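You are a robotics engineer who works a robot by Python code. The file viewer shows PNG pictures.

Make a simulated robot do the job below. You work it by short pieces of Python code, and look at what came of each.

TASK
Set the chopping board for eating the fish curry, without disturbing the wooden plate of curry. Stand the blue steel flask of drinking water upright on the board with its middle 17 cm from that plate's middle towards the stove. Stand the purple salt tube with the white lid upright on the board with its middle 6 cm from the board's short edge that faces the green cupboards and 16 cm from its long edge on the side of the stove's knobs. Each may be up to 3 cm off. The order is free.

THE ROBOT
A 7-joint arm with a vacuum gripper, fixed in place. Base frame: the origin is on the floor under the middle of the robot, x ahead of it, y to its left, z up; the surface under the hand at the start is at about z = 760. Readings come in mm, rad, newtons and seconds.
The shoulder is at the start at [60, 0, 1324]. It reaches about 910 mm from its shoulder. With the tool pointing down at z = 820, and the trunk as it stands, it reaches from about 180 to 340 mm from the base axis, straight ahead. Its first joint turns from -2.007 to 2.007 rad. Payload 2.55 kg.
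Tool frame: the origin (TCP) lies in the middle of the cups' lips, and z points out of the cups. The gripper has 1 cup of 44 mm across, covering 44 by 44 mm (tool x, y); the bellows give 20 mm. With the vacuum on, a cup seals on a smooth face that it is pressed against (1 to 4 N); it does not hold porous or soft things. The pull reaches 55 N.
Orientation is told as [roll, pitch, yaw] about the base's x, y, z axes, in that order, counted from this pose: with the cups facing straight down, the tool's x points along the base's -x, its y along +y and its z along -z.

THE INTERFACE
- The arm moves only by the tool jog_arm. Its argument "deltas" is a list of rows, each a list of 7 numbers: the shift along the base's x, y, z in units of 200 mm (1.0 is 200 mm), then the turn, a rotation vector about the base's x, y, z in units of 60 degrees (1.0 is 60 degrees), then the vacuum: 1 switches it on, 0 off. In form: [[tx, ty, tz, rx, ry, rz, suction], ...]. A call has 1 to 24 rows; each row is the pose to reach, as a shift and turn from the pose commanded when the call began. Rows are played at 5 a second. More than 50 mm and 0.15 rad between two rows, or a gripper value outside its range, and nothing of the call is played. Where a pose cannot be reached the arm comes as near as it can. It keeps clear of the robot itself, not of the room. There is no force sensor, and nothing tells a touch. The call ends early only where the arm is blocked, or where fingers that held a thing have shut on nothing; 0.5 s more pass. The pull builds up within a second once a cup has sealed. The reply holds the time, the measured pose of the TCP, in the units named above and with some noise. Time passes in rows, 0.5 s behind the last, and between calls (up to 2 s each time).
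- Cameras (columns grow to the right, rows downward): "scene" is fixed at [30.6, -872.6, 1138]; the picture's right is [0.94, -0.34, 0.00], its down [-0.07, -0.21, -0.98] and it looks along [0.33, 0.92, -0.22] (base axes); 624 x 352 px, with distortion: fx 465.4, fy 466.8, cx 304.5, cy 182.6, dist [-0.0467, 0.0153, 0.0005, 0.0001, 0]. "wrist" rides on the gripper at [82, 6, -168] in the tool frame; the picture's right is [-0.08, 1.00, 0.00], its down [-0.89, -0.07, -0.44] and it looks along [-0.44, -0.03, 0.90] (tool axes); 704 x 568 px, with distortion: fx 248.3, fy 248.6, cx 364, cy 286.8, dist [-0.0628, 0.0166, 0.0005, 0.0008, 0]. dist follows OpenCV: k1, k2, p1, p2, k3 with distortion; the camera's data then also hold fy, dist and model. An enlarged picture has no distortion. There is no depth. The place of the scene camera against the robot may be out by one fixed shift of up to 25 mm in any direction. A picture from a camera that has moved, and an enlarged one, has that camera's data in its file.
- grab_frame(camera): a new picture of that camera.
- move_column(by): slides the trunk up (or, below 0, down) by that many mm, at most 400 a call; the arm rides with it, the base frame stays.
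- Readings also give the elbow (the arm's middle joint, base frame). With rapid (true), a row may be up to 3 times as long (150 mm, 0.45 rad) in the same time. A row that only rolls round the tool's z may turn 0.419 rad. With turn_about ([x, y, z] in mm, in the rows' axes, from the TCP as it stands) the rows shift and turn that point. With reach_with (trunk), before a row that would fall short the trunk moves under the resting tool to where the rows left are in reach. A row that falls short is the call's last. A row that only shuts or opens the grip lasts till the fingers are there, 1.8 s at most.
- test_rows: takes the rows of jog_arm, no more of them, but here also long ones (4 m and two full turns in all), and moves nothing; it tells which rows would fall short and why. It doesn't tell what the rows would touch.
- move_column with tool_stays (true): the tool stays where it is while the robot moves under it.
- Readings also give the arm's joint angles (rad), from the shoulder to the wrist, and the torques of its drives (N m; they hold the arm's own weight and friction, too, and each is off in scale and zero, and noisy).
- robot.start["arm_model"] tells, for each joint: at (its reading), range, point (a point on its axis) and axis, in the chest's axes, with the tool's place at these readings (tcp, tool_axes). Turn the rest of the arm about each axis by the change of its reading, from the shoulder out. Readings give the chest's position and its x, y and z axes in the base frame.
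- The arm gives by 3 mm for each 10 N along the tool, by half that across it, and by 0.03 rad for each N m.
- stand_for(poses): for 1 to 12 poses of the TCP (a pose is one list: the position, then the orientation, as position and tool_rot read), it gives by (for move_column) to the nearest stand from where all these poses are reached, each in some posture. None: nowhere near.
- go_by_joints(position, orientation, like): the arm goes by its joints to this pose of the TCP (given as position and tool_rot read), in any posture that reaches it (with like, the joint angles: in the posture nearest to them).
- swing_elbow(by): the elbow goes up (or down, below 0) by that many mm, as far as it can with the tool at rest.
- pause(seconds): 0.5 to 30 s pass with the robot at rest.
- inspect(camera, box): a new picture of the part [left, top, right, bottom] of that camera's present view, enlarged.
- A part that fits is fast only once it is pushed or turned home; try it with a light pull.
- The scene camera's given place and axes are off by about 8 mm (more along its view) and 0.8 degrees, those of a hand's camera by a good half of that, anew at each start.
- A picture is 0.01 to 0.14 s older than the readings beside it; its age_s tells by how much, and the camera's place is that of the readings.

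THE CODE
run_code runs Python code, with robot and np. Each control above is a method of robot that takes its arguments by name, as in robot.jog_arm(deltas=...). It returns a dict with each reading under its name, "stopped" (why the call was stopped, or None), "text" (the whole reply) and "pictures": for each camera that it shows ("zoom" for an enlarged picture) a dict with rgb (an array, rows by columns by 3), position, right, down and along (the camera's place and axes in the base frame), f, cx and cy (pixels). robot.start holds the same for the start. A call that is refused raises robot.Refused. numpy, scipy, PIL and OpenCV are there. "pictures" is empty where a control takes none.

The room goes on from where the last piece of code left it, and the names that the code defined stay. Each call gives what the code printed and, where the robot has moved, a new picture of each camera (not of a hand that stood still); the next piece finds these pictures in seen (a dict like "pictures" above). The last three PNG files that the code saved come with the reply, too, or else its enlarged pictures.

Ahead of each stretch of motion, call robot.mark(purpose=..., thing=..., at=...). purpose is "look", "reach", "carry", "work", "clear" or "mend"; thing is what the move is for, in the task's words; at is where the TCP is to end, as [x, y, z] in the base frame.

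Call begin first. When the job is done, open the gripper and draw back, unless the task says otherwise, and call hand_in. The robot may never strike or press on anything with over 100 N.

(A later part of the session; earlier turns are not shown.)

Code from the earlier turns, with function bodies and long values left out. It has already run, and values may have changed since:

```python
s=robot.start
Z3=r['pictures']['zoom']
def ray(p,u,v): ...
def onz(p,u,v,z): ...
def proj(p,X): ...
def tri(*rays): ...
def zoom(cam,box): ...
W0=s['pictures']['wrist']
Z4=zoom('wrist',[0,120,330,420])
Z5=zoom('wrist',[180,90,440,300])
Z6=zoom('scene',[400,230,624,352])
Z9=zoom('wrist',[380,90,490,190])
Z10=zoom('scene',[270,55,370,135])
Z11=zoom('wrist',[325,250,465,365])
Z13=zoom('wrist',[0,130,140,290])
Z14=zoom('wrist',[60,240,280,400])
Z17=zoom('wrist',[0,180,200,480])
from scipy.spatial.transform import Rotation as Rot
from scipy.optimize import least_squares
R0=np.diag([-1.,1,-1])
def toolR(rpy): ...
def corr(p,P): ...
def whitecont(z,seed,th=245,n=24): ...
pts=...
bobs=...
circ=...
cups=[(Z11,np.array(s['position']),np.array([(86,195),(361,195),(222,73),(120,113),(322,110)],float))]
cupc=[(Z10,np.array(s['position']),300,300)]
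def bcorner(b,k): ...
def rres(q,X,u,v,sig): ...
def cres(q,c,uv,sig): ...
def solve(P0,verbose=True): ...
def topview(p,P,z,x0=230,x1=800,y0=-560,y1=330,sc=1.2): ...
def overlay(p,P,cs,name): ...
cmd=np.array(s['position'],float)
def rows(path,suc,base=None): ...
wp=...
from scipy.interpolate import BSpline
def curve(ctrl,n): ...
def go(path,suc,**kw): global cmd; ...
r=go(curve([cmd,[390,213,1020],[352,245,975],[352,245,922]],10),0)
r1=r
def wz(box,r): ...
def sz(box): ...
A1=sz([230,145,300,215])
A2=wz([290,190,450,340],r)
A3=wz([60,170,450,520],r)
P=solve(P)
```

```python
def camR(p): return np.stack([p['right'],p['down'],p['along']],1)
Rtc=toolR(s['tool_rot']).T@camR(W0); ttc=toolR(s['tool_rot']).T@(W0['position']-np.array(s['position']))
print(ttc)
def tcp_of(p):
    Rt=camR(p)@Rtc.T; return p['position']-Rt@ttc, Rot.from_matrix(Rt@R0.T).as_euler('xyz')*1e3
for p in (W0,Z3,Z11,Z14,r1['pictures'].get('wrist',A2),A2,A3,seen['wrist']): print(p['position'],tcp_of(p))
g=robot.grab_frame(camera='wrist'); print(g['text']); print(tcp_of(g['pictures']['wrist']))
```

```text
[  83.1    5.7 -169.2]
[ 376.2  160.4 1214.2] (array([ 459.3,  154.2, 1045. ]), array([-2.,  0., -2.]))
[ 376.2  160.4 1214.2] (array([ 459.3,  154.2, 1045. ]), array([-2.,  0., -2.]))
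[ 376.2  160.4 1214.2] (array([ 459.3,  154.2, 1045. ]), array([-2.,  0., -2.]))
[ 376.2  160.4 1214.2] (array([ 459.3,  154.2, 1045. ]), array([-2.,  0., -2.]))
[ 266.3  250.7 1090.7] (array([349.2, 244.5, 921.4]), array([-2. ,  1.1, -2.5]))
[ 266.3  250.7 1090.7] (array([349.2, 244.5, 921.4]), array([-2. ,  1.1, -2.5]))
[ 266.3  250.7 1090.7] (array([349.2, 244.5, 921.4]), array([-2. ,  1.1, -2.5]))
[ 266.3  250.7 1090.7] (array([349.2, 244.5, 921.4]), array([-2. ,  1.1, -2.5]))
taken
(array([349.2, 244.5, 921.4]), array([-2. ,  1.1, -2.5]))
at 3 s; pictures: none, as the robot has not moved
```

```python
ttc=np.array([82,6,-168.])
views={}
def addview(name,pics,r,c):
    t,e=tcp_of(pics[0]); m=(t+np.array(r['position'])+(c+np.array([-0.8,-0.5,0.7])))/3
    em=(e+np.array(r['tool_rot'])*1e3)/2
    views[name]=np.r_[m,em]; P['v'+name]=views[name].copy()
    for p in pics: p['view']=name
def corr(p,P):
    q=dict(p)
    if p['cam']=='s':
        dR=Rot.from_rotvec(P['sr']*1e-3).as_matrix(); q['position']=p['position']+P['st']; Rc=dR@camR(p)
    else:
        v=P['v'+p['view']]; Rt=toolR(v[3:]*1e-3); q['position']=v[:3]+Rt@(ttc+P['wt']); Rc=Rt@Rot.from_rotvec(P['wr']*1e-3).as_matrix()@Rtc
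    q['right'],q['down'],q['along']=Rc.T
    return q
addview('0',[W0,Z3,Z4,Z5,Z9,Z11,Z13,Z14,Z17],s,np.array(s['position'])); addview('1',[A2,A3],r1,cmd)
cups=[(Z11,'0',cups[0][2]),(A2,'1',np.array([(244,378),(454,378),(349,285)],float))]
cupc=[(Z10,'0',np.array([(259,300),(341,300),(300,303.5)],float),(300,300)),(A1,'1',np.array([(262,129),(352,128),(307,137)],float),(307,128.7))]
P['cupr']=np.array([22.])
def solve(P0,verbose=True):
    keys=list(P0); sz_=np.cumsum([0]+[len(P0[k]) for k in keys])
    un=lambda x:{k:x[sz_[i]:sz_[i+1]] for i,k in enumerate(keys)}
    def f(x,show=False):
        P=un(x); r=list(P['st']/14)+list(P['sr']/10)+list(P['wt']/4)+list(P['wr']/6)+list((P['cupr']-22)/0.5)
        def add(n,e):
            r.extend(e)
            if show: print(n,round(float(np.sqrt(np.mean(np.square(e)))),2),end='; ')
        for k,v in views.items(): add('v'+k,(P['v'+k]-v)/np.array([.8,.8,.8,3,3,3]))
        for k,o in pts.items():
            for p,u,v in o: add(k,rres(corr(p,P),P[k],u,v,2.5 if k[:3] in('tab','ban','for') else 1.2))
        for k,p,u,v in bobs: add(k,rres(corr(p,P),bcorner(P['board'],k),u,v,2))
        for k,o in circ.items():
            for p,uv in o: add(k,cres(corr(p,P),P[k],uv,(1 if k=='plate' else 0.5)*np.sqrt(len(uv)/4)))
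        for p,vn,uv in cups: add('cup',cres(corr(p,P),np.r_[P['v'+vn][:3],P['cupr']],uv,0.4))
        for p,vn,uv,c in cupc:
            add('cupc',rres(corr(p,P),P['v'+vn][:3],*c,0.6)); add('cupw',cres(corr(p,P),np.r_[P['v'+vn][:3],P['cupr']],uv,0.6))
        return np.array(r)
    x0=np.concatenate([P0[k] for k in keys]).astype(float)
    def jac(x):
        f0=f(x); return np.stack([(f(x+0.05*e)-f0)/0.05 for e in np.eye(len(x))],1)
    o=least_squares(f,x0,jac=jac,max_nfev=15)
    sd=un(np.sqrt(np.diag(np.linalg.inv(o.jac.T@o.jac)))); P=un(o.x)
    if verbose:
        f(o.x,True); print()
        for k in keys: print(k,P[k],'+-',sd[k])
    return P
P=solve(P)
print('flask - tcp',P['flask'][:3]-P['v1'][:3])
```

```text
v0 0.37; v1 0.38; leaf1 0.18; leaf1 0.22; leaf1 0.15; leaf2 0.1; leaf2 0.1; lime 0.44; lime 0.63; lime 0.2; band 0.15; band 0.4; band 0.26; forkend 0.05; forkend 0.33; forkend 0.29; tab1 0.01; tab1 0.01; tab2 0.01; tab2 0.01; A 0.23; A 0.09; B 0.03; B 0.32; C 0.37; C 0.34; D 0.31; A 0.8; flask 0.17; flask 0.53; flask 0.59; flask 0.24; salt 0.09; salt 0.36; plate 0.36; plate 0.29; plate 0.44; cup 0.38; cup 0.25; cupc 0.25; cupw 0.27; cupc 0.34; cupw 0.6; 
st [1.9 2.3 3.5] +- [5.2 6.1 3.6]
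sr [  9.5  -0.5 -19.9] +- [3.  3.1 4.5]
wt [ 8.7 -3.7 -6.7] +- [0.9 0.8 1.2]
wr [-0.  -1.9 -2. ] +- [3.3 3.5 4.4]
board [296.4 200.1 803.6   1.4 414.8 615.7] +- [1.5 1.5 1.8 4.6 2.9 4.4]
flask [349.9 247.8 896.5  35.1] +- [0.8 0.8 0.9 0.2]
salt [588.9 238.6 932.3  29.9] +- [1.4 1.2 1.1 0.3]
plate [433.4 -20.5 831.3  94.4] +- [1.4 1.7 1.3 0.6]
leaf1 [ 506.  -152.   807.6] +- [2.  2.6 1.8]
leaf2 [ 500.6 -133.3  807.1] +- [2.  2.5 1.8]
lime [ 679.9 -121.7  829.7] +- [2.5 2.5 1.9]
band [745.9 -20.9 816.1] +- [3.3 2.7 2.6]
forkend [322.  185.3 806.4] +- [1.8 1.9 2.8]
tab1 [1009.9  264.8  757.5] +- [5.9 4.3 3.8]
tab2 [288.9 260.5 759. ] +- [2.1 2.9 3.3]
v0 [ 458.5  154.6 1045.4   -1.     0.1   -1.7] +- [0.7 0.7 0.7 2.4 2.5 2.3]
v1 [350.3 243.8 923.3  -2.6   0.4  -1.8] +- [0.7 0.7 0.7 2.5 2.6 2.3]
cupr [22.2] +- [0.2]
flask - tcp [ -0.4   4.  -26.8]
at 3 s; pictures: none, as the robot has not moved
```

```python
robot.mark(purpose='reach',thing='blue steel flask',at=[351.6,248.6,888.5])
r=go(curve([cmd,[351.6,248.6,912],[351.6,248.6,900],[351.6,248.6,888.5]],6),[0,0,0,0,1,1]); r2=r
B1=sz([230,155,300,225]); B2=wz([290,190,450,340],r)
```

```text
clock: 4.7
position: [349.3, 246.7, 893.6]
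tool_rot: [-0.003, -0.003, -0.002]
joint angles: [-0.705, 0.613, 0.714, 1.501, -0.003, 0.314, 0.709]
joint torques: [-0.81, 9.43, 10.53, 4.06, 0.11, 0.51, -0.09]
elbow: [250.7, 161.4, 1456.6]
joints allow a turn about the tool's z of: [2.269, -3.665]
trunk travel left (down, up): [-876.0, 114.0]
chest position: [-3.3, -1.8, 1325.4]
chest axes: [[1.0, -0.0001, 0.0025], [0.0001, 1.0, 0.0003], [-0.0025, -0.0003, 1.0]]
stopped None cmd [351.6 248.6 888.5]
scene [230, 155, 300, 225] 2334.2 510.4 137.9 (350, 624, 3)
wrist [290, 190, 450, 340] 930.7 329.2 368.5 (570, 704, 3)
at 5 s; pictures: scene, wrist, 042_zoom.png, 043_zoom.png
```

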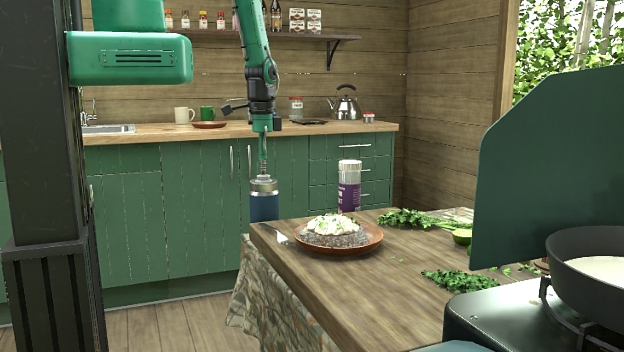

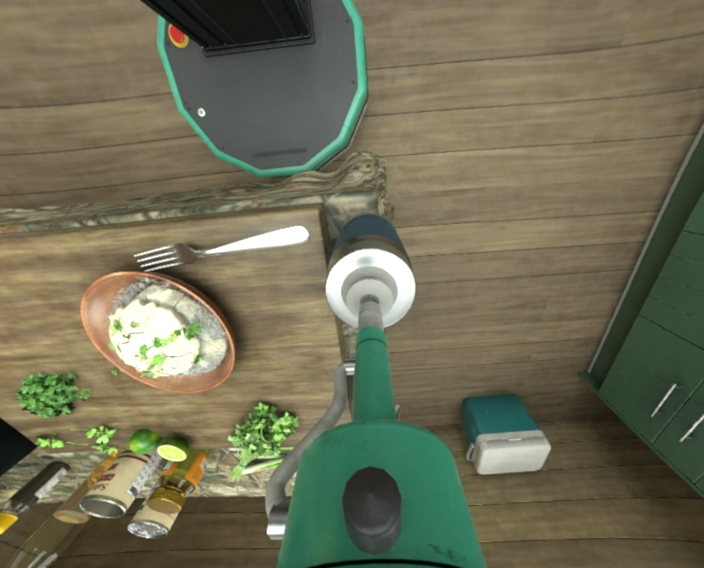

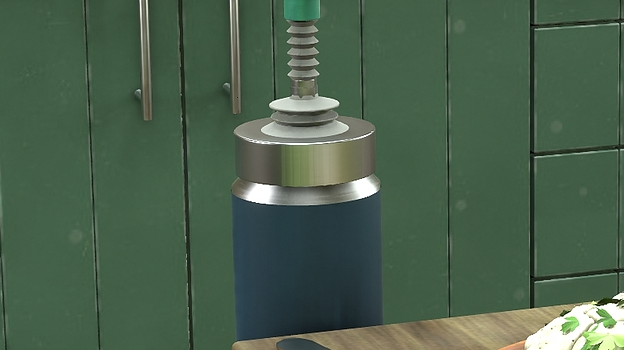

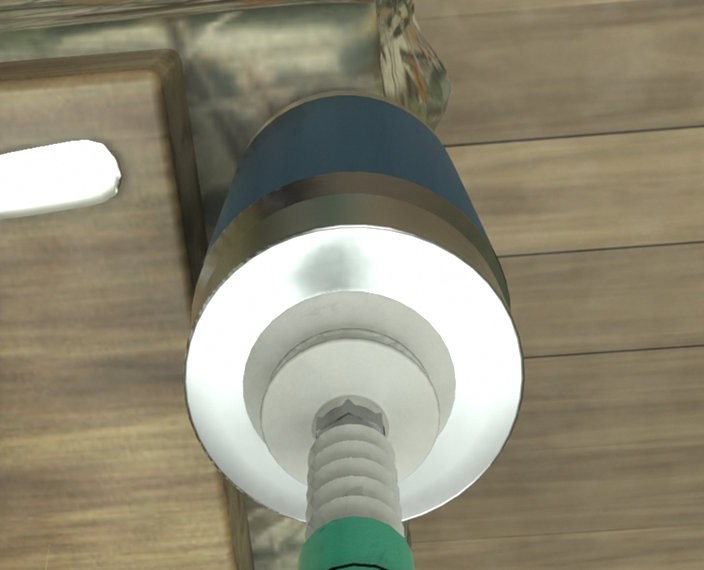

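```python
robot.mark(purpose='carry',thing='blue steel flask',at=[441,-190,938])
r=go(curve([cmd,[351.6,248.6,930],[351.6,248.6,970],[353,240,1000]],9),1); r3=r
C1=sz([215,125,315,235]); C2=wz([290,190,450,340],r)
```

```text
clock: 7.3
position: [349.4, 237.7, 1002.1]
tool_rot: [-0.006, 0.001, 0.0]
joint angles: [-0.686, 0.314, 0.639, 1.695, -0.002, 0.501, 0.686]
joint torques: [0.72, 6.37, 8.15, 3.79, 0.0, 0.04, -0.13]
elbow: [208.5, 126.2, 1536.8]
joints allow a turn about the tool's z of: [2.269, -3.665]
trunk travel left (down, up): [-876.0, 114.0]
chest position: [-3.3, -0.2, 1323.8]
chest axes: [[1.0, 0.0, 0.0018], [0.0, 1.0, -0.0005], [-0.0018, 0.0005, 1.0]]
stopped None cmd [ 353.  240. 1000.]
scene [215, 125, 315, 235] 1482.9 438.1 183.4 (350, 624, 3)
wrist [290, 190, 450, 340] 930.7 329.2 368.5 (570, 704, 3)
at 7 s; pictures: scene, wrist, 046_zoom.png, 047_zoom.png
```

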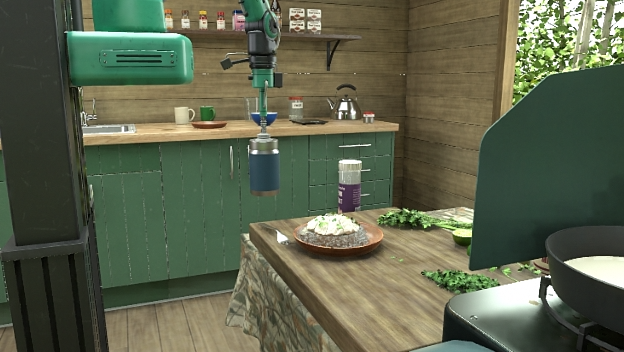

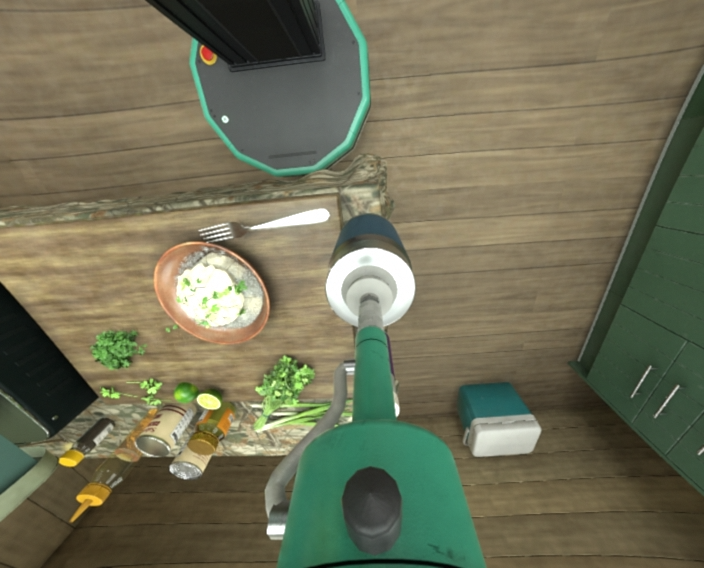

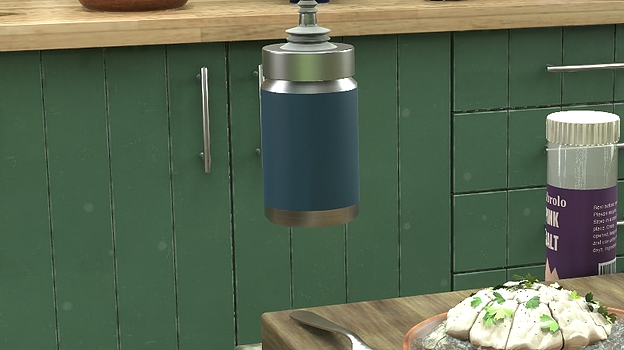

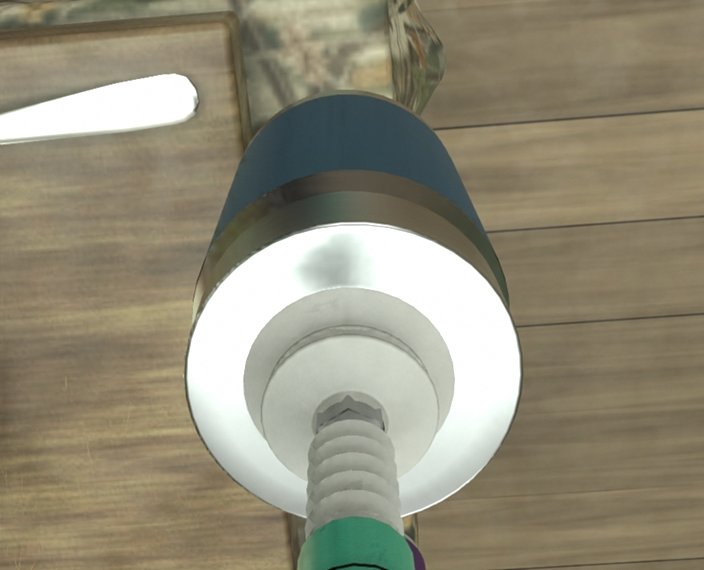

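```python
path=curve([cmd,[355,205,1050],[365,60,1062],[400,-120,1062],[444,-191,1045],[444,-191,1000],[444,-191,953]],22)
print(path[[4,7,9,11,13,15,16,17,18]])
robot.mark(purpose='carry',thing='blue steel flask',at=[441,-190,939])
r=go(path,1); r4=r
D1=sz([320,185,440,305]); D2=wz([0,120,330,480],r); D3=wz([300,170,640,430],r)
```

```text
[[ 356.4  188.5 1039.3]
 [ 364.5   99.3 1057.1]
 [ 373.9   26.4 1060.5]
 [ 387.7  -49.  1061.1]
 [ 407.6 -119.7 1057.7]
 [ 434.2 -175.1 1040.7]
 [ 441.9 -187.6 1018.5]
 [ 443.6 -190.4  995.8]
 [ 443.9 -190.9  977.3]]
clock: 12.8
position: [441.9, -193.5, 954.1]
tool_rot: [-0.004, 0.001, 0.0]
joint angles: [0.466, 0.574, 0.59, 1.461, -0.007, 0.517, -0.459]
joint torques: [0.51, 7.27, 8.76, 3.52, 0.04, 0.16, -0.17]
elbow: [277.6, -110.8, 1484.9]
joints allow a turn about the tool's z of: [3.491, -2.443]
trunk travel left (down, up): [-876.0, 114.0]
chest position: [-1.4, 2.3, 1324.8]
chest axes: [[1.0, 0.0, 0.0019], [0.0, 1.0, -0.0015], [-0.0019, 0.0015, 1.0]]
stopped None cmd [ 444. -191.  953.]
scene [320, 185, 440, 305] 1353.5 91.0 -7.0 (350, 624, 3)
wrist [0, 120, 330, 480] 371.7 582.8 263.7 (570, 704, 3)
wrist [300, 170, 640, 430] 488.4 128.9 257.7 (570, 704, 3)
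at 13 s; pictures: scene, wrist, 050_zoom.png, 051_zoom.png, 052_zoom.png
```

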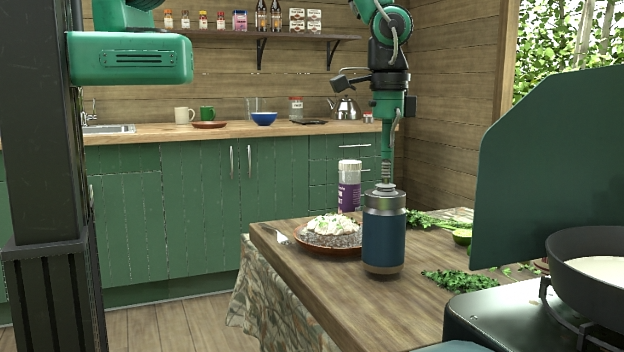

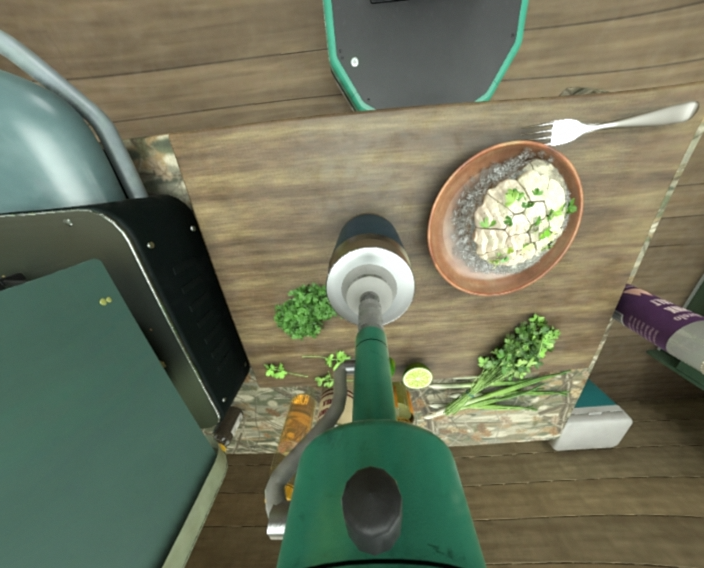

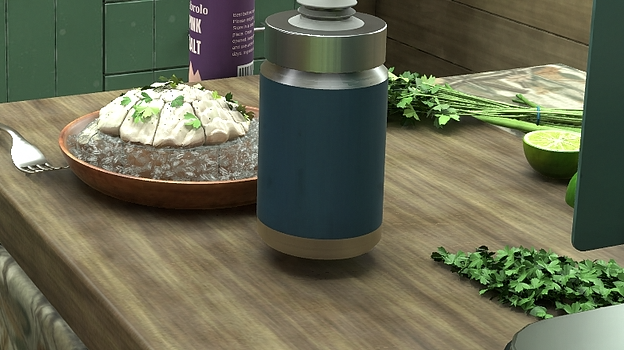

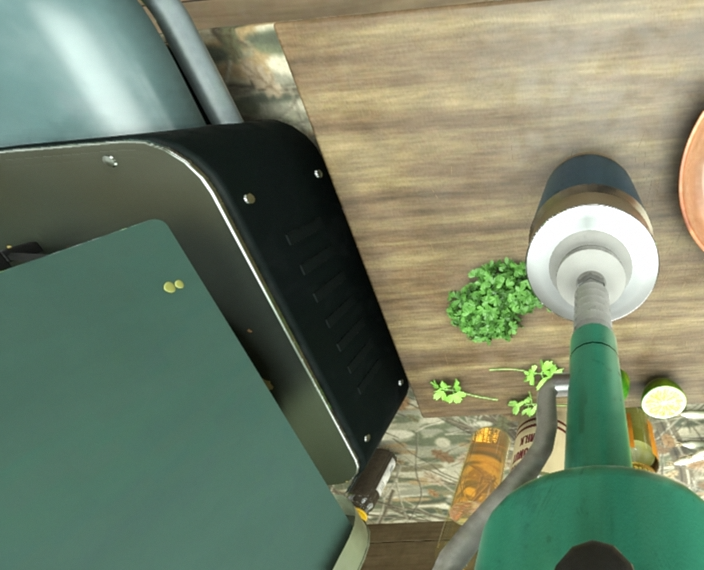

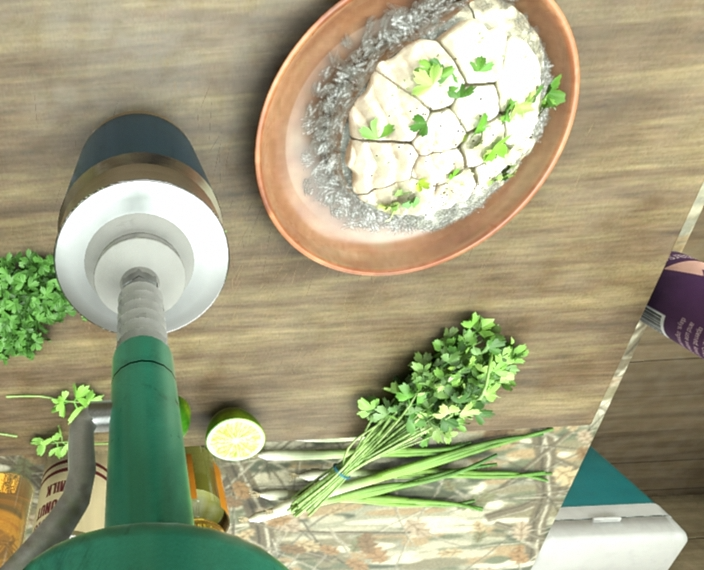

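```python
D4=wz([410,120,610,310],r4)
addview('4',[D2,D3,D4],r4,np.array(r4['position'])-np.array([-0.8,-0.5,0.7]))
pts['lime'].append((D3,235,439)); pts['band'].append((D3,341,473))
bobs+= [('C',D2,274,23),('D',D2,421,418),('B',D3,590,425)]
circ['plate'].append((D3,np.array([(256,160),(372,275),(580,72)],float)))
circ['flaskB']=[(D3,np.array([(55,258),(229,256),(144,180),(80,313),(203,313)],float)),(D1,np.array([(266,21),(386,22),(326,36)],float))]
P['flaskB']=np.array([441,-192,955,35.])
P=solve(P)
q=corr(D1,P); c=P['flaskB']
for rr in (33,35,37):
    o,d=ray(q,319,259.5); t=(np.linalg.norm(c[:2]-o[:2])-rr)/np.linalg.norm(d[:2]); print('bottom',rr,o+t*d)
print('dist',c[:2]-P['plate'][:2])
q=corr(D2,P)
print('stove base',onz(q,290,122,775),onz(q,408,385,775))
print('screw',tri(ray(q,110,160),ray(corr(Z6,P),202,243)))
D5=wz([0,20,200,320],r4)
```

```text
wrist [410, 120, 610, 310] 703.4 -82.6 501.0 (570, 704, 3)
v0 0.17; v1 0.28; v4 0.33; leaf1 0.23; leaf1 0.28; leaf1 0.15; leaf2 0.16; leaf2 0.16; lime 0.33; lime 0.61; lime 0.14; lime 0.3; band 0.27; band 0.36; band 0.33; band 0.22; forkend 0.05; forkend 0.32; forkend 0.28; tab1 0.01; tab1 0.01; tab2 0.01; tab2 0.01; A 0.2; A 0.15; B 0.09; B 0.19; C 0.25; C 0.25; D 0.39; A 0.85; C 0.42; D 0.21; B 0.25; flask 0.18; flask 0.56; flask 0.6; flask 0.28; salt 0.09; salt 0.42; plate 0.34; plate 0.31; plate 0.43; plate 0.28; flaskB 0.14; flaskB 0.18; cup 0.39; cup 0.27; cupc 0.21; cupw 0.26; cupc 0.37; cupw 0.61; 
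st [-3.2 -3.3  2.4] +- [3.5 3.1 3.1]
sr [ 11.5   0.5 -22.7] +- [2.5 2.9 2.9]
wt [ 9.2 -3.7 -8.1] +- [0.7 0.6 0.8]
wr [-1.  -0.9  0.6] +- [2.5 3.1 3.1]
board [295.6 200.4 802.   -1.8 417.4 619.5] +- [1.3 1.4 1.4 3.1 2.1 2.6]
flask [349.5 248.2 895.9  35.3] +- [0.7 0.7 0.8 0.2]
salt [589.9 238.2 931.6  30.1] +- [1.1 1.  1.  0.3]
plate [432.4 -22.2 829.9  95. ] +- [0.9 0.9 1.  0.4]
leaf1 [ 505.1 -154.7  805.9] +- [1.3 1.6 1.4]
leaf2 [ 499.7 -135.8  805.3] +- [1.4 1.6 1.5]
lime [ 680.1 -124.9  827.8] +- [1.6 1.4 1.5]
band [746.5 -23.4 814.2] +- [2.6 1.9 2.3]
forkend [321.  185.5 805.3] +- [1.7 1.9 2.7]
tab1 [1012.6  263.1  755.7] +- [5.2 3.6 3.6]
tab2 [288.  261.2 757.8] +- [2.1 2.9 3.1]
v0 [ 458.7  154.  1045.3   -1.8    0.3   -2.4] +- [0.6 0.6 0.6 2.2 2.3 2. ]
v1 [350.  244.  922.9  -2.1   0.9  -2.6] +- [0.7 0.7 0.6 2.4 2.6 2.2]
cupr [22.3] +- [0.2]
v4 [ 441.7 -193.   954.6   -4.1    1.    -1.5] +- [0.7 0.8 0.7 2.6 2.5 2.4]
flaskB [ 442.  -191.8  953.3   35.5] +- [1.  0.8 1.2 0.3]
bottom 33 [ 425.3 -220.3  815.6]
bottom 35 [ 424.3 -222.   816.5]
bottom 37 [ 423.2 -223.7  817.3]
dist [   9.6 -169.6]
stove base [ 365.  -455.8  775. ] [ 682.8 -440.2  775. ]
screw (array([ 374.3, -501.6,  884.1]), [0.16065411263549775, 0.1606541126355786])
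wrist [0, 20, 200, 320] 443.0 694.7 507.1 (570, 704, 3)
at 13 s; pictures: 054_zoom.png, 055_zoom.png
```

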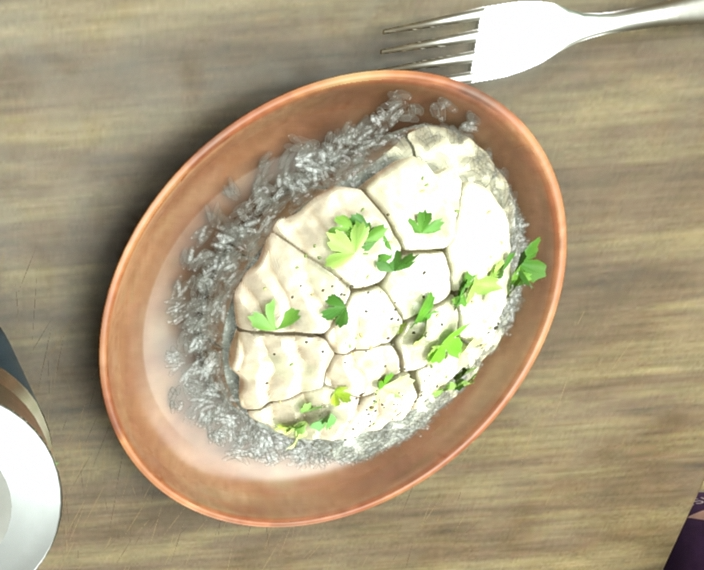

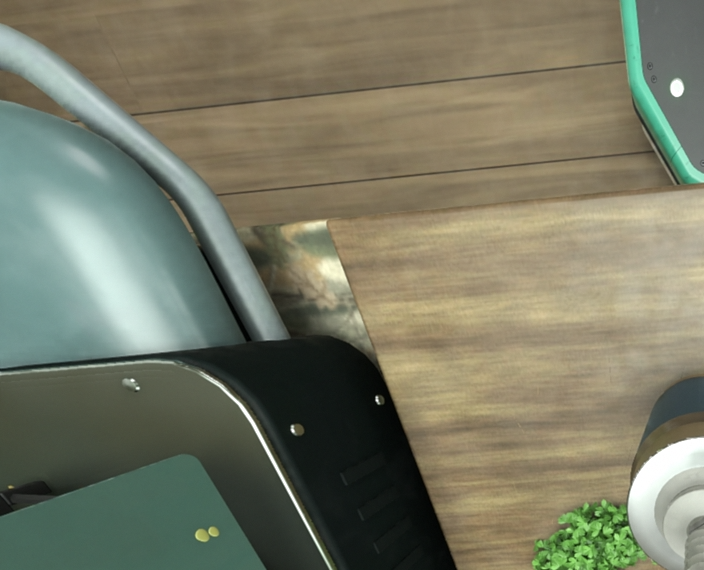

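```python
robot.mark(purpose='carry',thing='blue steel flask',at=[442,-192,938])
r=go(curve([cmd,[444,-191,936.5]],5),1); r5=r
E1=sz([320,185,440,305]); E2=wz([290,190,450,340],r)
```

```text
clock: 14.0
position: [442.3, -192.7, 943.1]
tool_rot: [-0.004, 0.001, 0.0]
joint angles: [0.464, 0.616, 0.595, 1.433, -0.009, 0.501, -0.457]
joint torques: [0.17, 9.85, 10.59, 4.43, 0.25, -0.63, -0.14]
elbow: [281.6, -112.7, 1475.7]
joints allow a turn about the tool's z of: [3.491, -2.443]
trunk travel left (down, up): [-876.0, 114.0]
chest position: [-4.2, 2.2, 1323.7]
chest axes: [[1.0, -0.0001, 0.0029], [0.0001, 1.0, -0.0017], [-0.0029, 0.0017, 1.0]]
stopped None cmd [ 444.  -191.   936.5]
scene [320, 185, 440, 305] 1353.5 91.0 -7.0 (350, 624, 3)
wrist [290, 190, 450, 340] 930.7 329.2 368.5 (570, 704, 3)
at 14 s; pictures: scene, wrist, 057_zoom.png, 058_zoom.png
```

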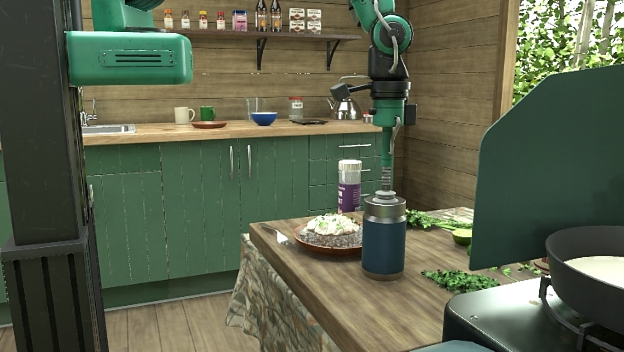

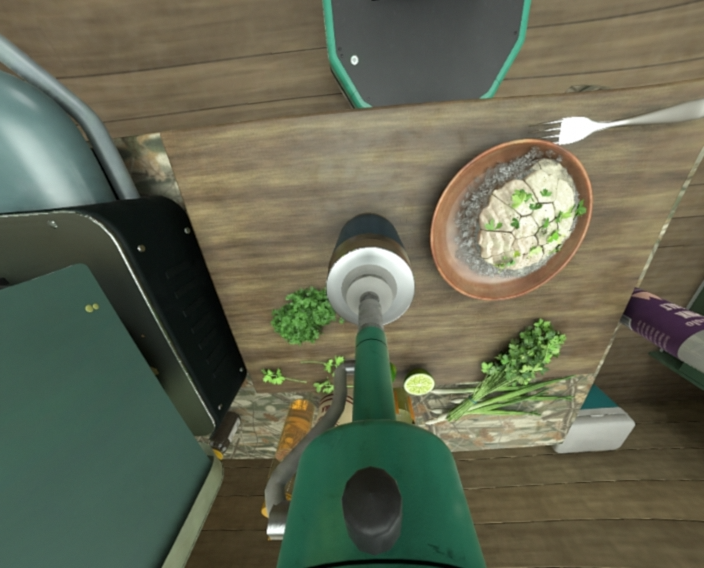

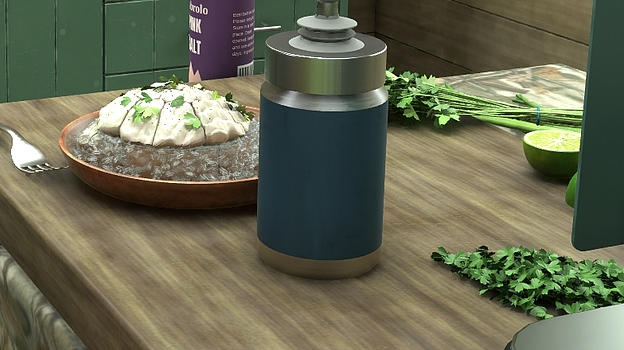

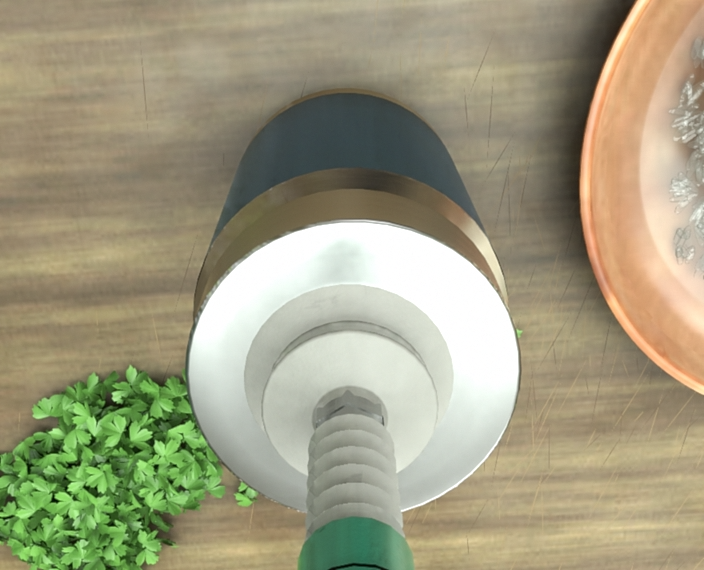

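```python
robot.mark(purpose='clear',thing='blue steel flask',at=[444,-191,980])
path=np.vstack([[[444,-191,938],[444,-191,939.5],[444,-191,941],[444,-191,942]],curve([[444,-191,942],[444,-191,980]],4)])
r=go(path,0); r6=r
F1=sz([320,170,440,300])
```

```text
clock: 16.7
position: [441.7, -193.0, 981.6]
tool_rot: [-0.004, 0.001, 0.0]
joint angles: [0.466, 0.499, 0.579, 1.508, -0.007, 0.555, -0.459]
joint torques: [0.62, -11.57, -10.96, -3.96, 0.05, 0.04, -0.18]
elbow: [265.0, -102.9, 1506.3]
joints allow a turn about the tool's z of: [3.491, -2.443]
trunk travel left (down, up): [-876.0, 114.0]
chest position: [1.1, 0.2, 1324.0]
chest axes: [[1.0, 0.0, -0.0008], [0.0, 1.0, -0.0004], [0.0008, 0.0004, 1.0]]
stopped None cmd [ 444. -191.  980.]
scene [320, 170, 440, 300] 1249.7 108.1 33.9 (350, 624, 3)
at 17 s; pictures: scene, wrist, 061_zoom.png
```

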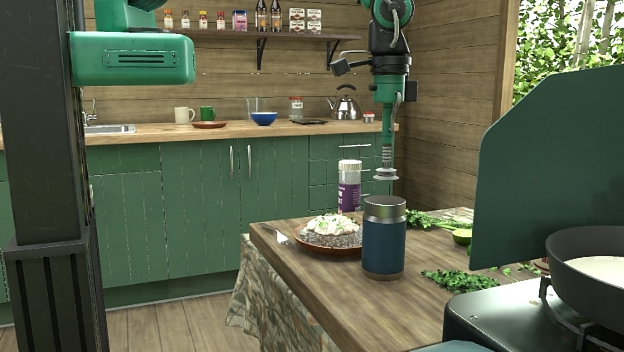

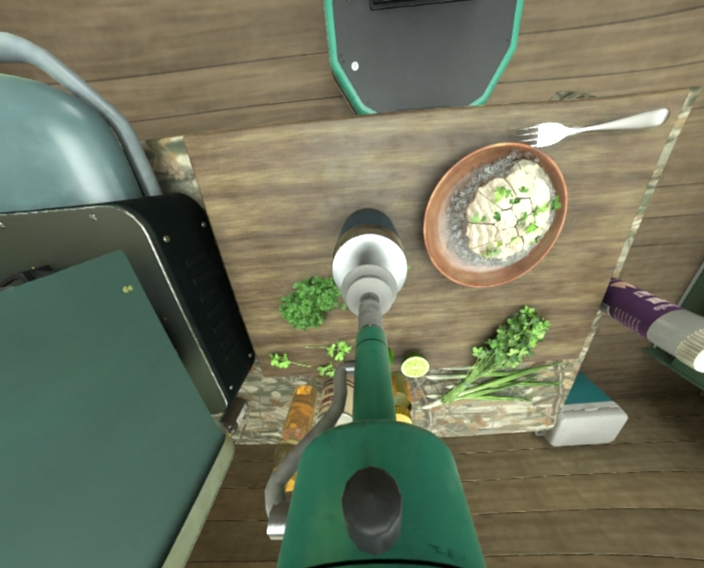

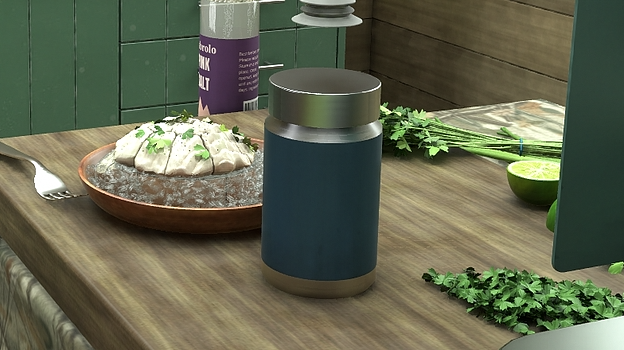

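```python
F2=wz([290,190,450,340],r6)
path=curve([cmd,[490,-40,995],[570,185,995],[591,239,985],[591,239,955]],17)
t=robot.test_rows(deltas=rows(path,0))['text']; print(t)
if 'every row' in t:
    robot.mark(purpose='reach',thing='purple salt tube',at=[590,238,928])
    r=go(path,0); r7=r
    G1=sz([315,135,385,205]); G2=wz([290,190,450,340],r); G3=wz([60,20,420,330],r)
```

```text
wrist [290, 190, 450, 340] 930.7 329.2 368.5 (570, 704, 3)
every row is in reach
clock: 20.6
position: [591.0, 239.9, 954.7]
tool_rot: [0.0, 0.002, 0.0]
joint angles: [-0.421, 1.122, 0.26, 0.813, 0.002, 0.944, 0.421]
joint torques: [0.37, -17.39, -12.53, -4.51, 0.01, -0.06, -0.11]
elbow: [337.6, 124.0, 1386.6]
joints allow a turn about the tool's z of: [2.443, -3.316]
trunk travel left (down, up): [-876.0, 114.0]
chest position: [2.0, 3.9, 1323.9]
chest axes: [[1.0, 0.0, -0.0015], [0.0, 1.0, -0.0021], [0.0015, 0.0021, 1.0]]
stopped None cmd [591. 239. 955.]
scene [315, 135, 385, 205] 2331.3 83.5 238.0 (350, 624, 3)
wrist [290, 190, 450, 340] 930.7 329.2 368.5 (570, 704, 3)
wrist [60, 20, 420, 330] 429.3 581.4 490.4 (570, 704, 3)
at 21 s; pictures: scene, wrist, 066_zoom.png, 067_zoom.png, 068_zoom.png
```

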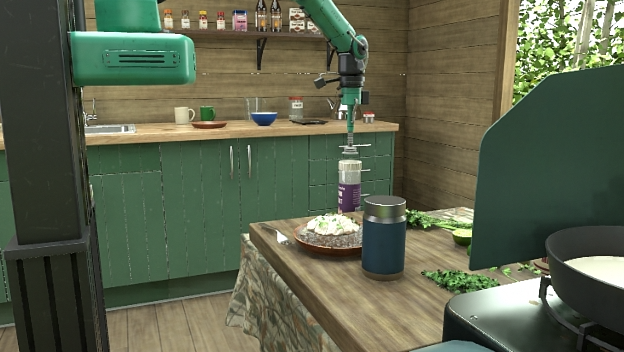

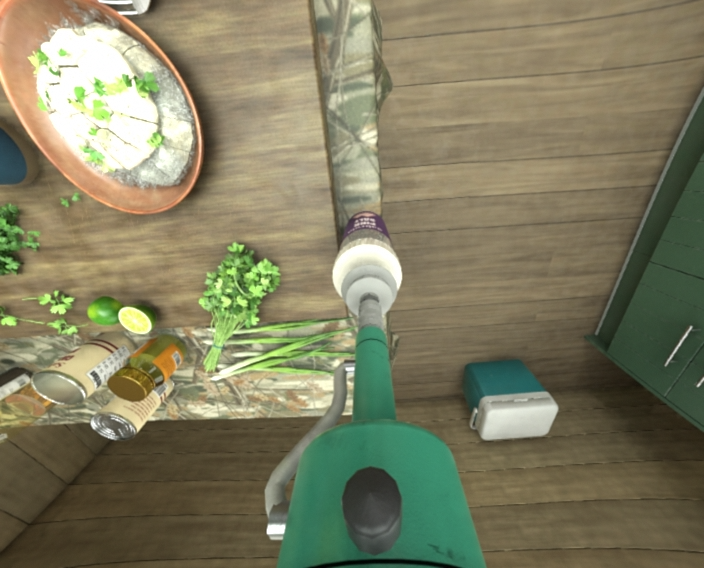

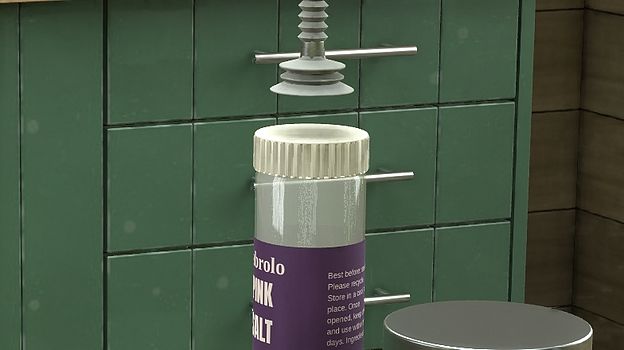

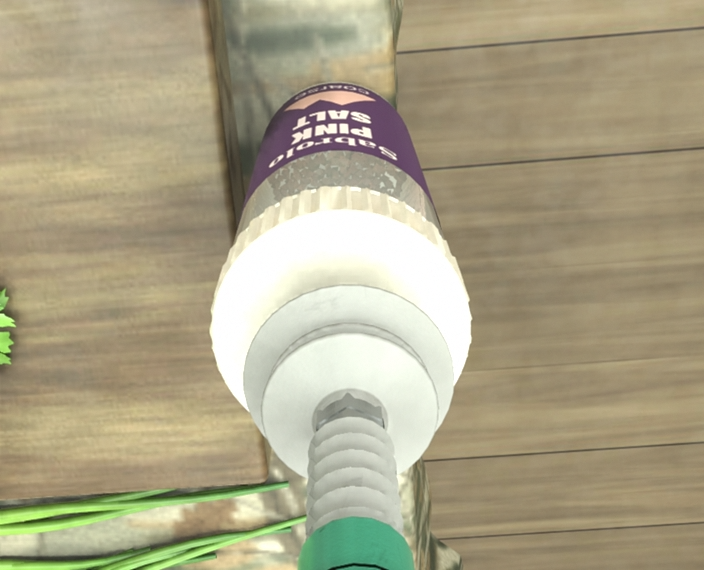

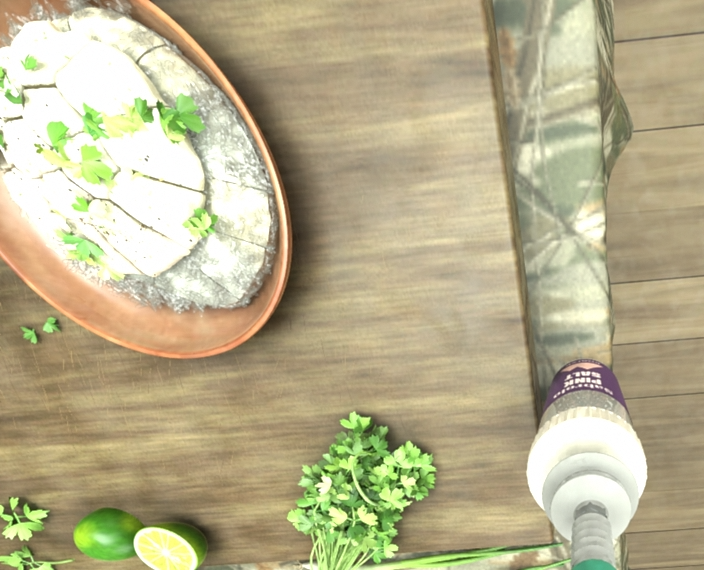

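```python
addview('7',[G2,G3],r7,cmd)
circ['salt'].append((G2,np.array([(211,330),(470,328),(342,210),(250,245),(432,245)],float)))
cupc.append((G1,'7',np.array([(270,90),(354,90),(312,96)],float),(312,90)))
cups.append((G2,'7',np.array([(244,378),(454,378),(349,285)],float)))
pts['leaf1'].append((G3,30,335)); pts['leaf2'].append((G3,52,325)); pts['lime'].append((G3,167,551))
bobs.append(('B',G2,265,480))
P=solve(P)
print('salt - tcp',P['salt'][:3]-P['v7'][:3])
wp=[[590,237,926],[590,237,960],[589,237,985],[580,232,998],[560,215,1010],[500,165,1015],[459,141,995],[459,141,972]]
print(robot.test_rows(deltas=rows(wp,0))['text'])
```

```text
v0 0.12; v1 0.3; v4 0.38; v7 0.24; leaf1 0.2; leaf1 0.3; leaf1 0.11; leaf1 0.12; leaf2 0.14; leaf2 0.2; leaf2 0.17; lime 0.29; lime 0.67; lime 0.11; lime 0.31; lime 0.2; band 0.28; band 0.34; band 0.32; band 0.25; forkend 0.04; forkend 0.3; forkend 0.27; tab1 0.05; tab1 0.05; tab2 0.02; tab2 0.02; A 0.14; A 0.14; B 0.06; B 0.21; C 0.23; C 0.22; D 0.35; A 0.91; C 0.46; D 0.19; B 0.27; B 0.23; flask 0.19; flask 0.56; flask 0.6; flask 0.33; salt 0.16; salt 0.46; salt 0.29; plate 0.34; plate 0.35; plate 0.45; plate 0.25; flaskB 0.13; flaskB 0.16; cup 0.38; cup 0.24; cup 0.25; cupc 0.18; cupw 0.22; cupc 0.37; cupw 0.61; cupc 0.18; cupw 0.28; 
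st [-2.8 -2.9  1.2] +- [3.  2.9 2.8]
sr [ 12.3  -0.5 -22.4] +- [2.3 2.6 2.5]
wt [ 9.1 -3.5 -8. ] +- [0.6 0.5 0.7]
wr [-0.6 -1.1  1.1] +- [2.4 2.9 2.7]
board [295.7 200.  802.4  -2.1 417.  619. ] +- [1.3 1.3 1.3 2.8 1.9 2.3]
flask [349.6 248.  896.2  35.3] +- [0.7 0.7 0.7 0.2]
salt [589.5 237.7 932.2  30.2] +- [0.7 0.7 0.7 0.2]
plate [432.4 -22.4 830.1  94.9] +- [0.9 0.8 0.9 0.4]
leaf1 [ 505.1 -154.8  806.1] +- [1.2 1.5 1.3]
leaf2 [ 499.8 -135.9  805.5] +- [1.2 1.5 1.4]
lime [ 679.6 -125.   828.1] +- [1.3 1.3 1.3]
band [746.1 -23.6 814.6] +- [2.4 1.8 2.1]
forkend [321.2 185.3 805.6] +- [1.7 1.9 2.6]
tab1 [1011.5  262.4  756.9] +- [4.7 3.3 3.3]
tab2 [288.2 260.9 758.2] +- [2.  2.9 3. ]
v0 [ 458.6  153.9 1045.4   -1.8    0.2   -2.2] +- [0.5 0.5 0.5 2.1 2.2 1.9]
v1 [350.1 243.9 923.1  -2.    0.9  -2.5] +- [0.6 0.6 0.6 2.3 2.5 2.1]
cupr [22.3] +- [0.1]
v4 [ 441.6 -192.9  954.7   -3.8    1.1   -1.3] +- [0.7 0.7 0.7 2.6 2.5 2.3]
flaskB [ 442.  -191.8  953.3   35.5] +- [1.  0.8 1.1 0.3]
v7 [590.1 239.2 955.4  -1.5   1.7  -2.1] +- [0.6 0.6 0.6 2.3 2.8 2.2]
salt - tcp [ -0.6  -1.5 -23.3]
every row is in reach
at 21 s; pictures: scene, wrist
```

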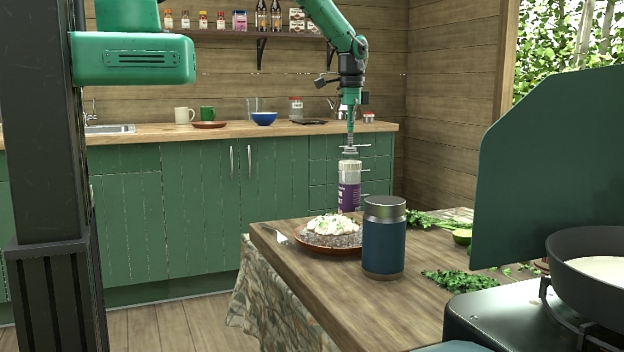

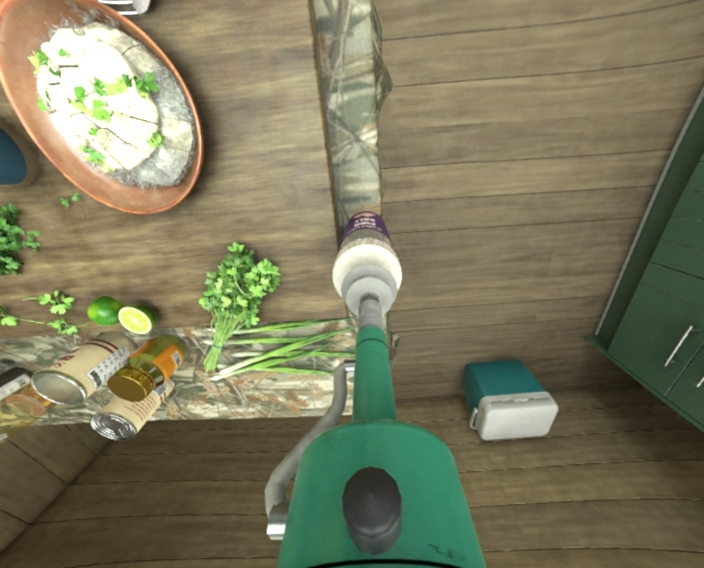

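```python
robot.mark(purpose='reach',thing='purple salt tube',at=[590.5,237.6,927])
r=go(curve([cmd,[590.5,237.6,945],[590.5,237.6,926.5]],6),[0,0,0,0,1,1]); r8=r
H1=sz([315,145,385,215]); H2=wz([290,190,450,340],r)
```

```text
clock: 22.2
position: [586.6, 237.6, 929.5]
tool_rot: [-0.001, -0.001, 0.0]
joint angles: [-0.421, 1.197, 0.255, 0.768, 0.0, 0.923, 0.421]
joint torques: [-0.37, 4.52, 8.29, 4.95, -0.02, 0.19, -0.02]
elbow: [340.6, 126.8, 1365.3]
joints allow a turn about the tool's z of: [2.443, -3.316]
trunk travel left (down, up): [-876.0, 114.0]
chest position: [-3.6, 0.5, 1323.8]
chest axes: [[1.0, 0.0, 0.0023], [0.0, 1.0, -0.0006], [-0.0023, 0.0006, 1.0]]
stopped None cmd [590.5 237.6 926.5]
scene [315, 145, 385, 215] 2334.2 83.4 188.1 (350, 624, 3)
wrist [290, 190, 450, 340] 930.7 329.2 368.5 (570, 704, 3)
at 22 s; pictures: scene, wrist, 073_zoom.png, 074_zoom.png
```

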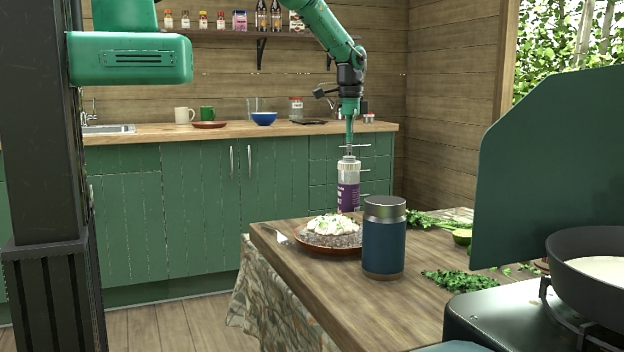

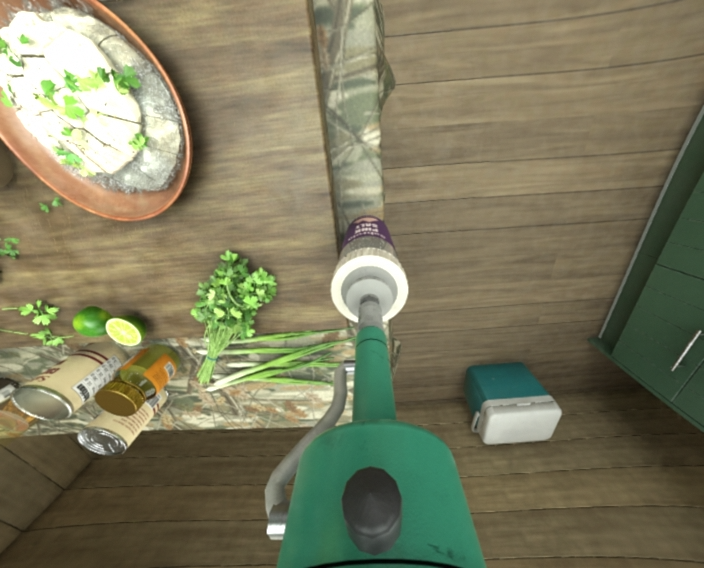

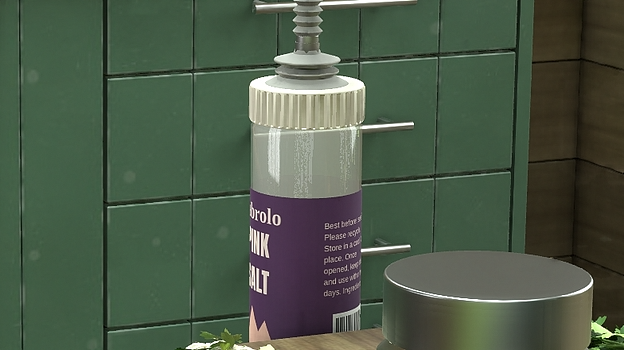

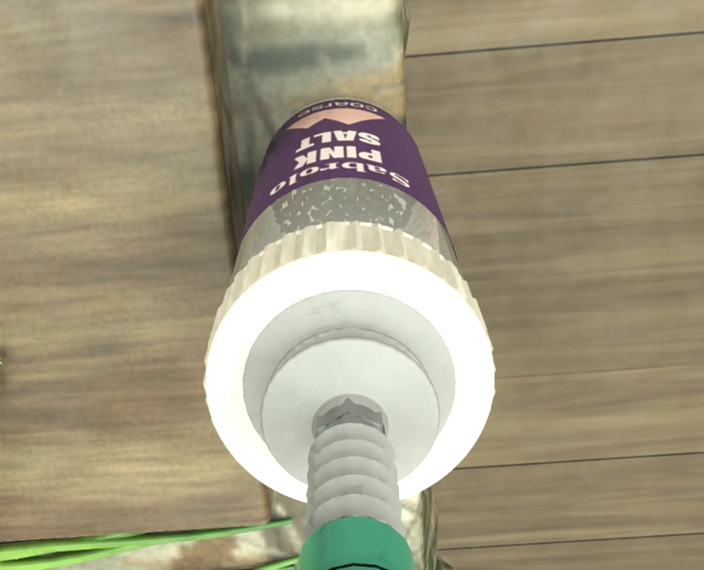

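```python
path=curve([cmd,[591,239,960],[588,240,1000],[555,232,1014],[490,165,1020],[458.5,141,1014],[458.5,141,990]],18)
print(path[3:10])
t=robot.test_rows(deltas=rows(path,1))['text']; print(t)
if 'every row' in t:
    robot.mark(purpose='carry',thing='purple salt tube',at=[456,140,977])
    r=go(path,1); r9=r
    I1=sz([255,130,375,245]); I2=wz([130,70,450,400],r); I3=wz([290,190,450,340],r)
```

```text
[[ 590.2  238.7  955.6]
 [ 589.   239.   970.9]
 [ 585.1  238.7  988.2]
 [ 573.7  235.9 1003.6]
 [ 556.5  227.  1011.1]
 [ 539.6  213.9 1014.4]
 [ 523.7  199.4 1016.4]]
every row is in reach
clock: 26.9
position: [456.4, 140.2, 991.2]
tool_rot: [-0.001, 0.003, 0.001]
joint angles: [-0.335, 0.461, 0.583, 1.534, 0.0, 0.565, 0.335]
joint torques: [0.31, 2.73, 4.93, 3.2, 0.0, -0.02, 0.01]
elbow: [269.9, 73.6, 1514.8]
joints allow a turn about the tool's z of: [2.618, -3.316]
trunk travel left (down, up): [-876.0, 114.0]
chest position: [-1.3, 2.0, 1324.1]
chest axes: [[1.0, 0.0, 0.0012], [0.0, 1.0, -0.001], [-0.0012, 0.001, 1.0]]
stopped None cmd [458.5 141.  990. ]
scene [255, 130, 375, 245] 1418.9 279.8 160.1 (350, 624, 3)
wrist [130, 70, 450, 400] 403.7 481.9 375.6 (570, 704, 3)
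wrist [290, 190, 450, 340] 930.7 329.2 368.5 (570, 704, 3)
at 27 s; pictures: scene, wrist, 078_zoom.png, 079_zoom.png, 080_zoom.png
```

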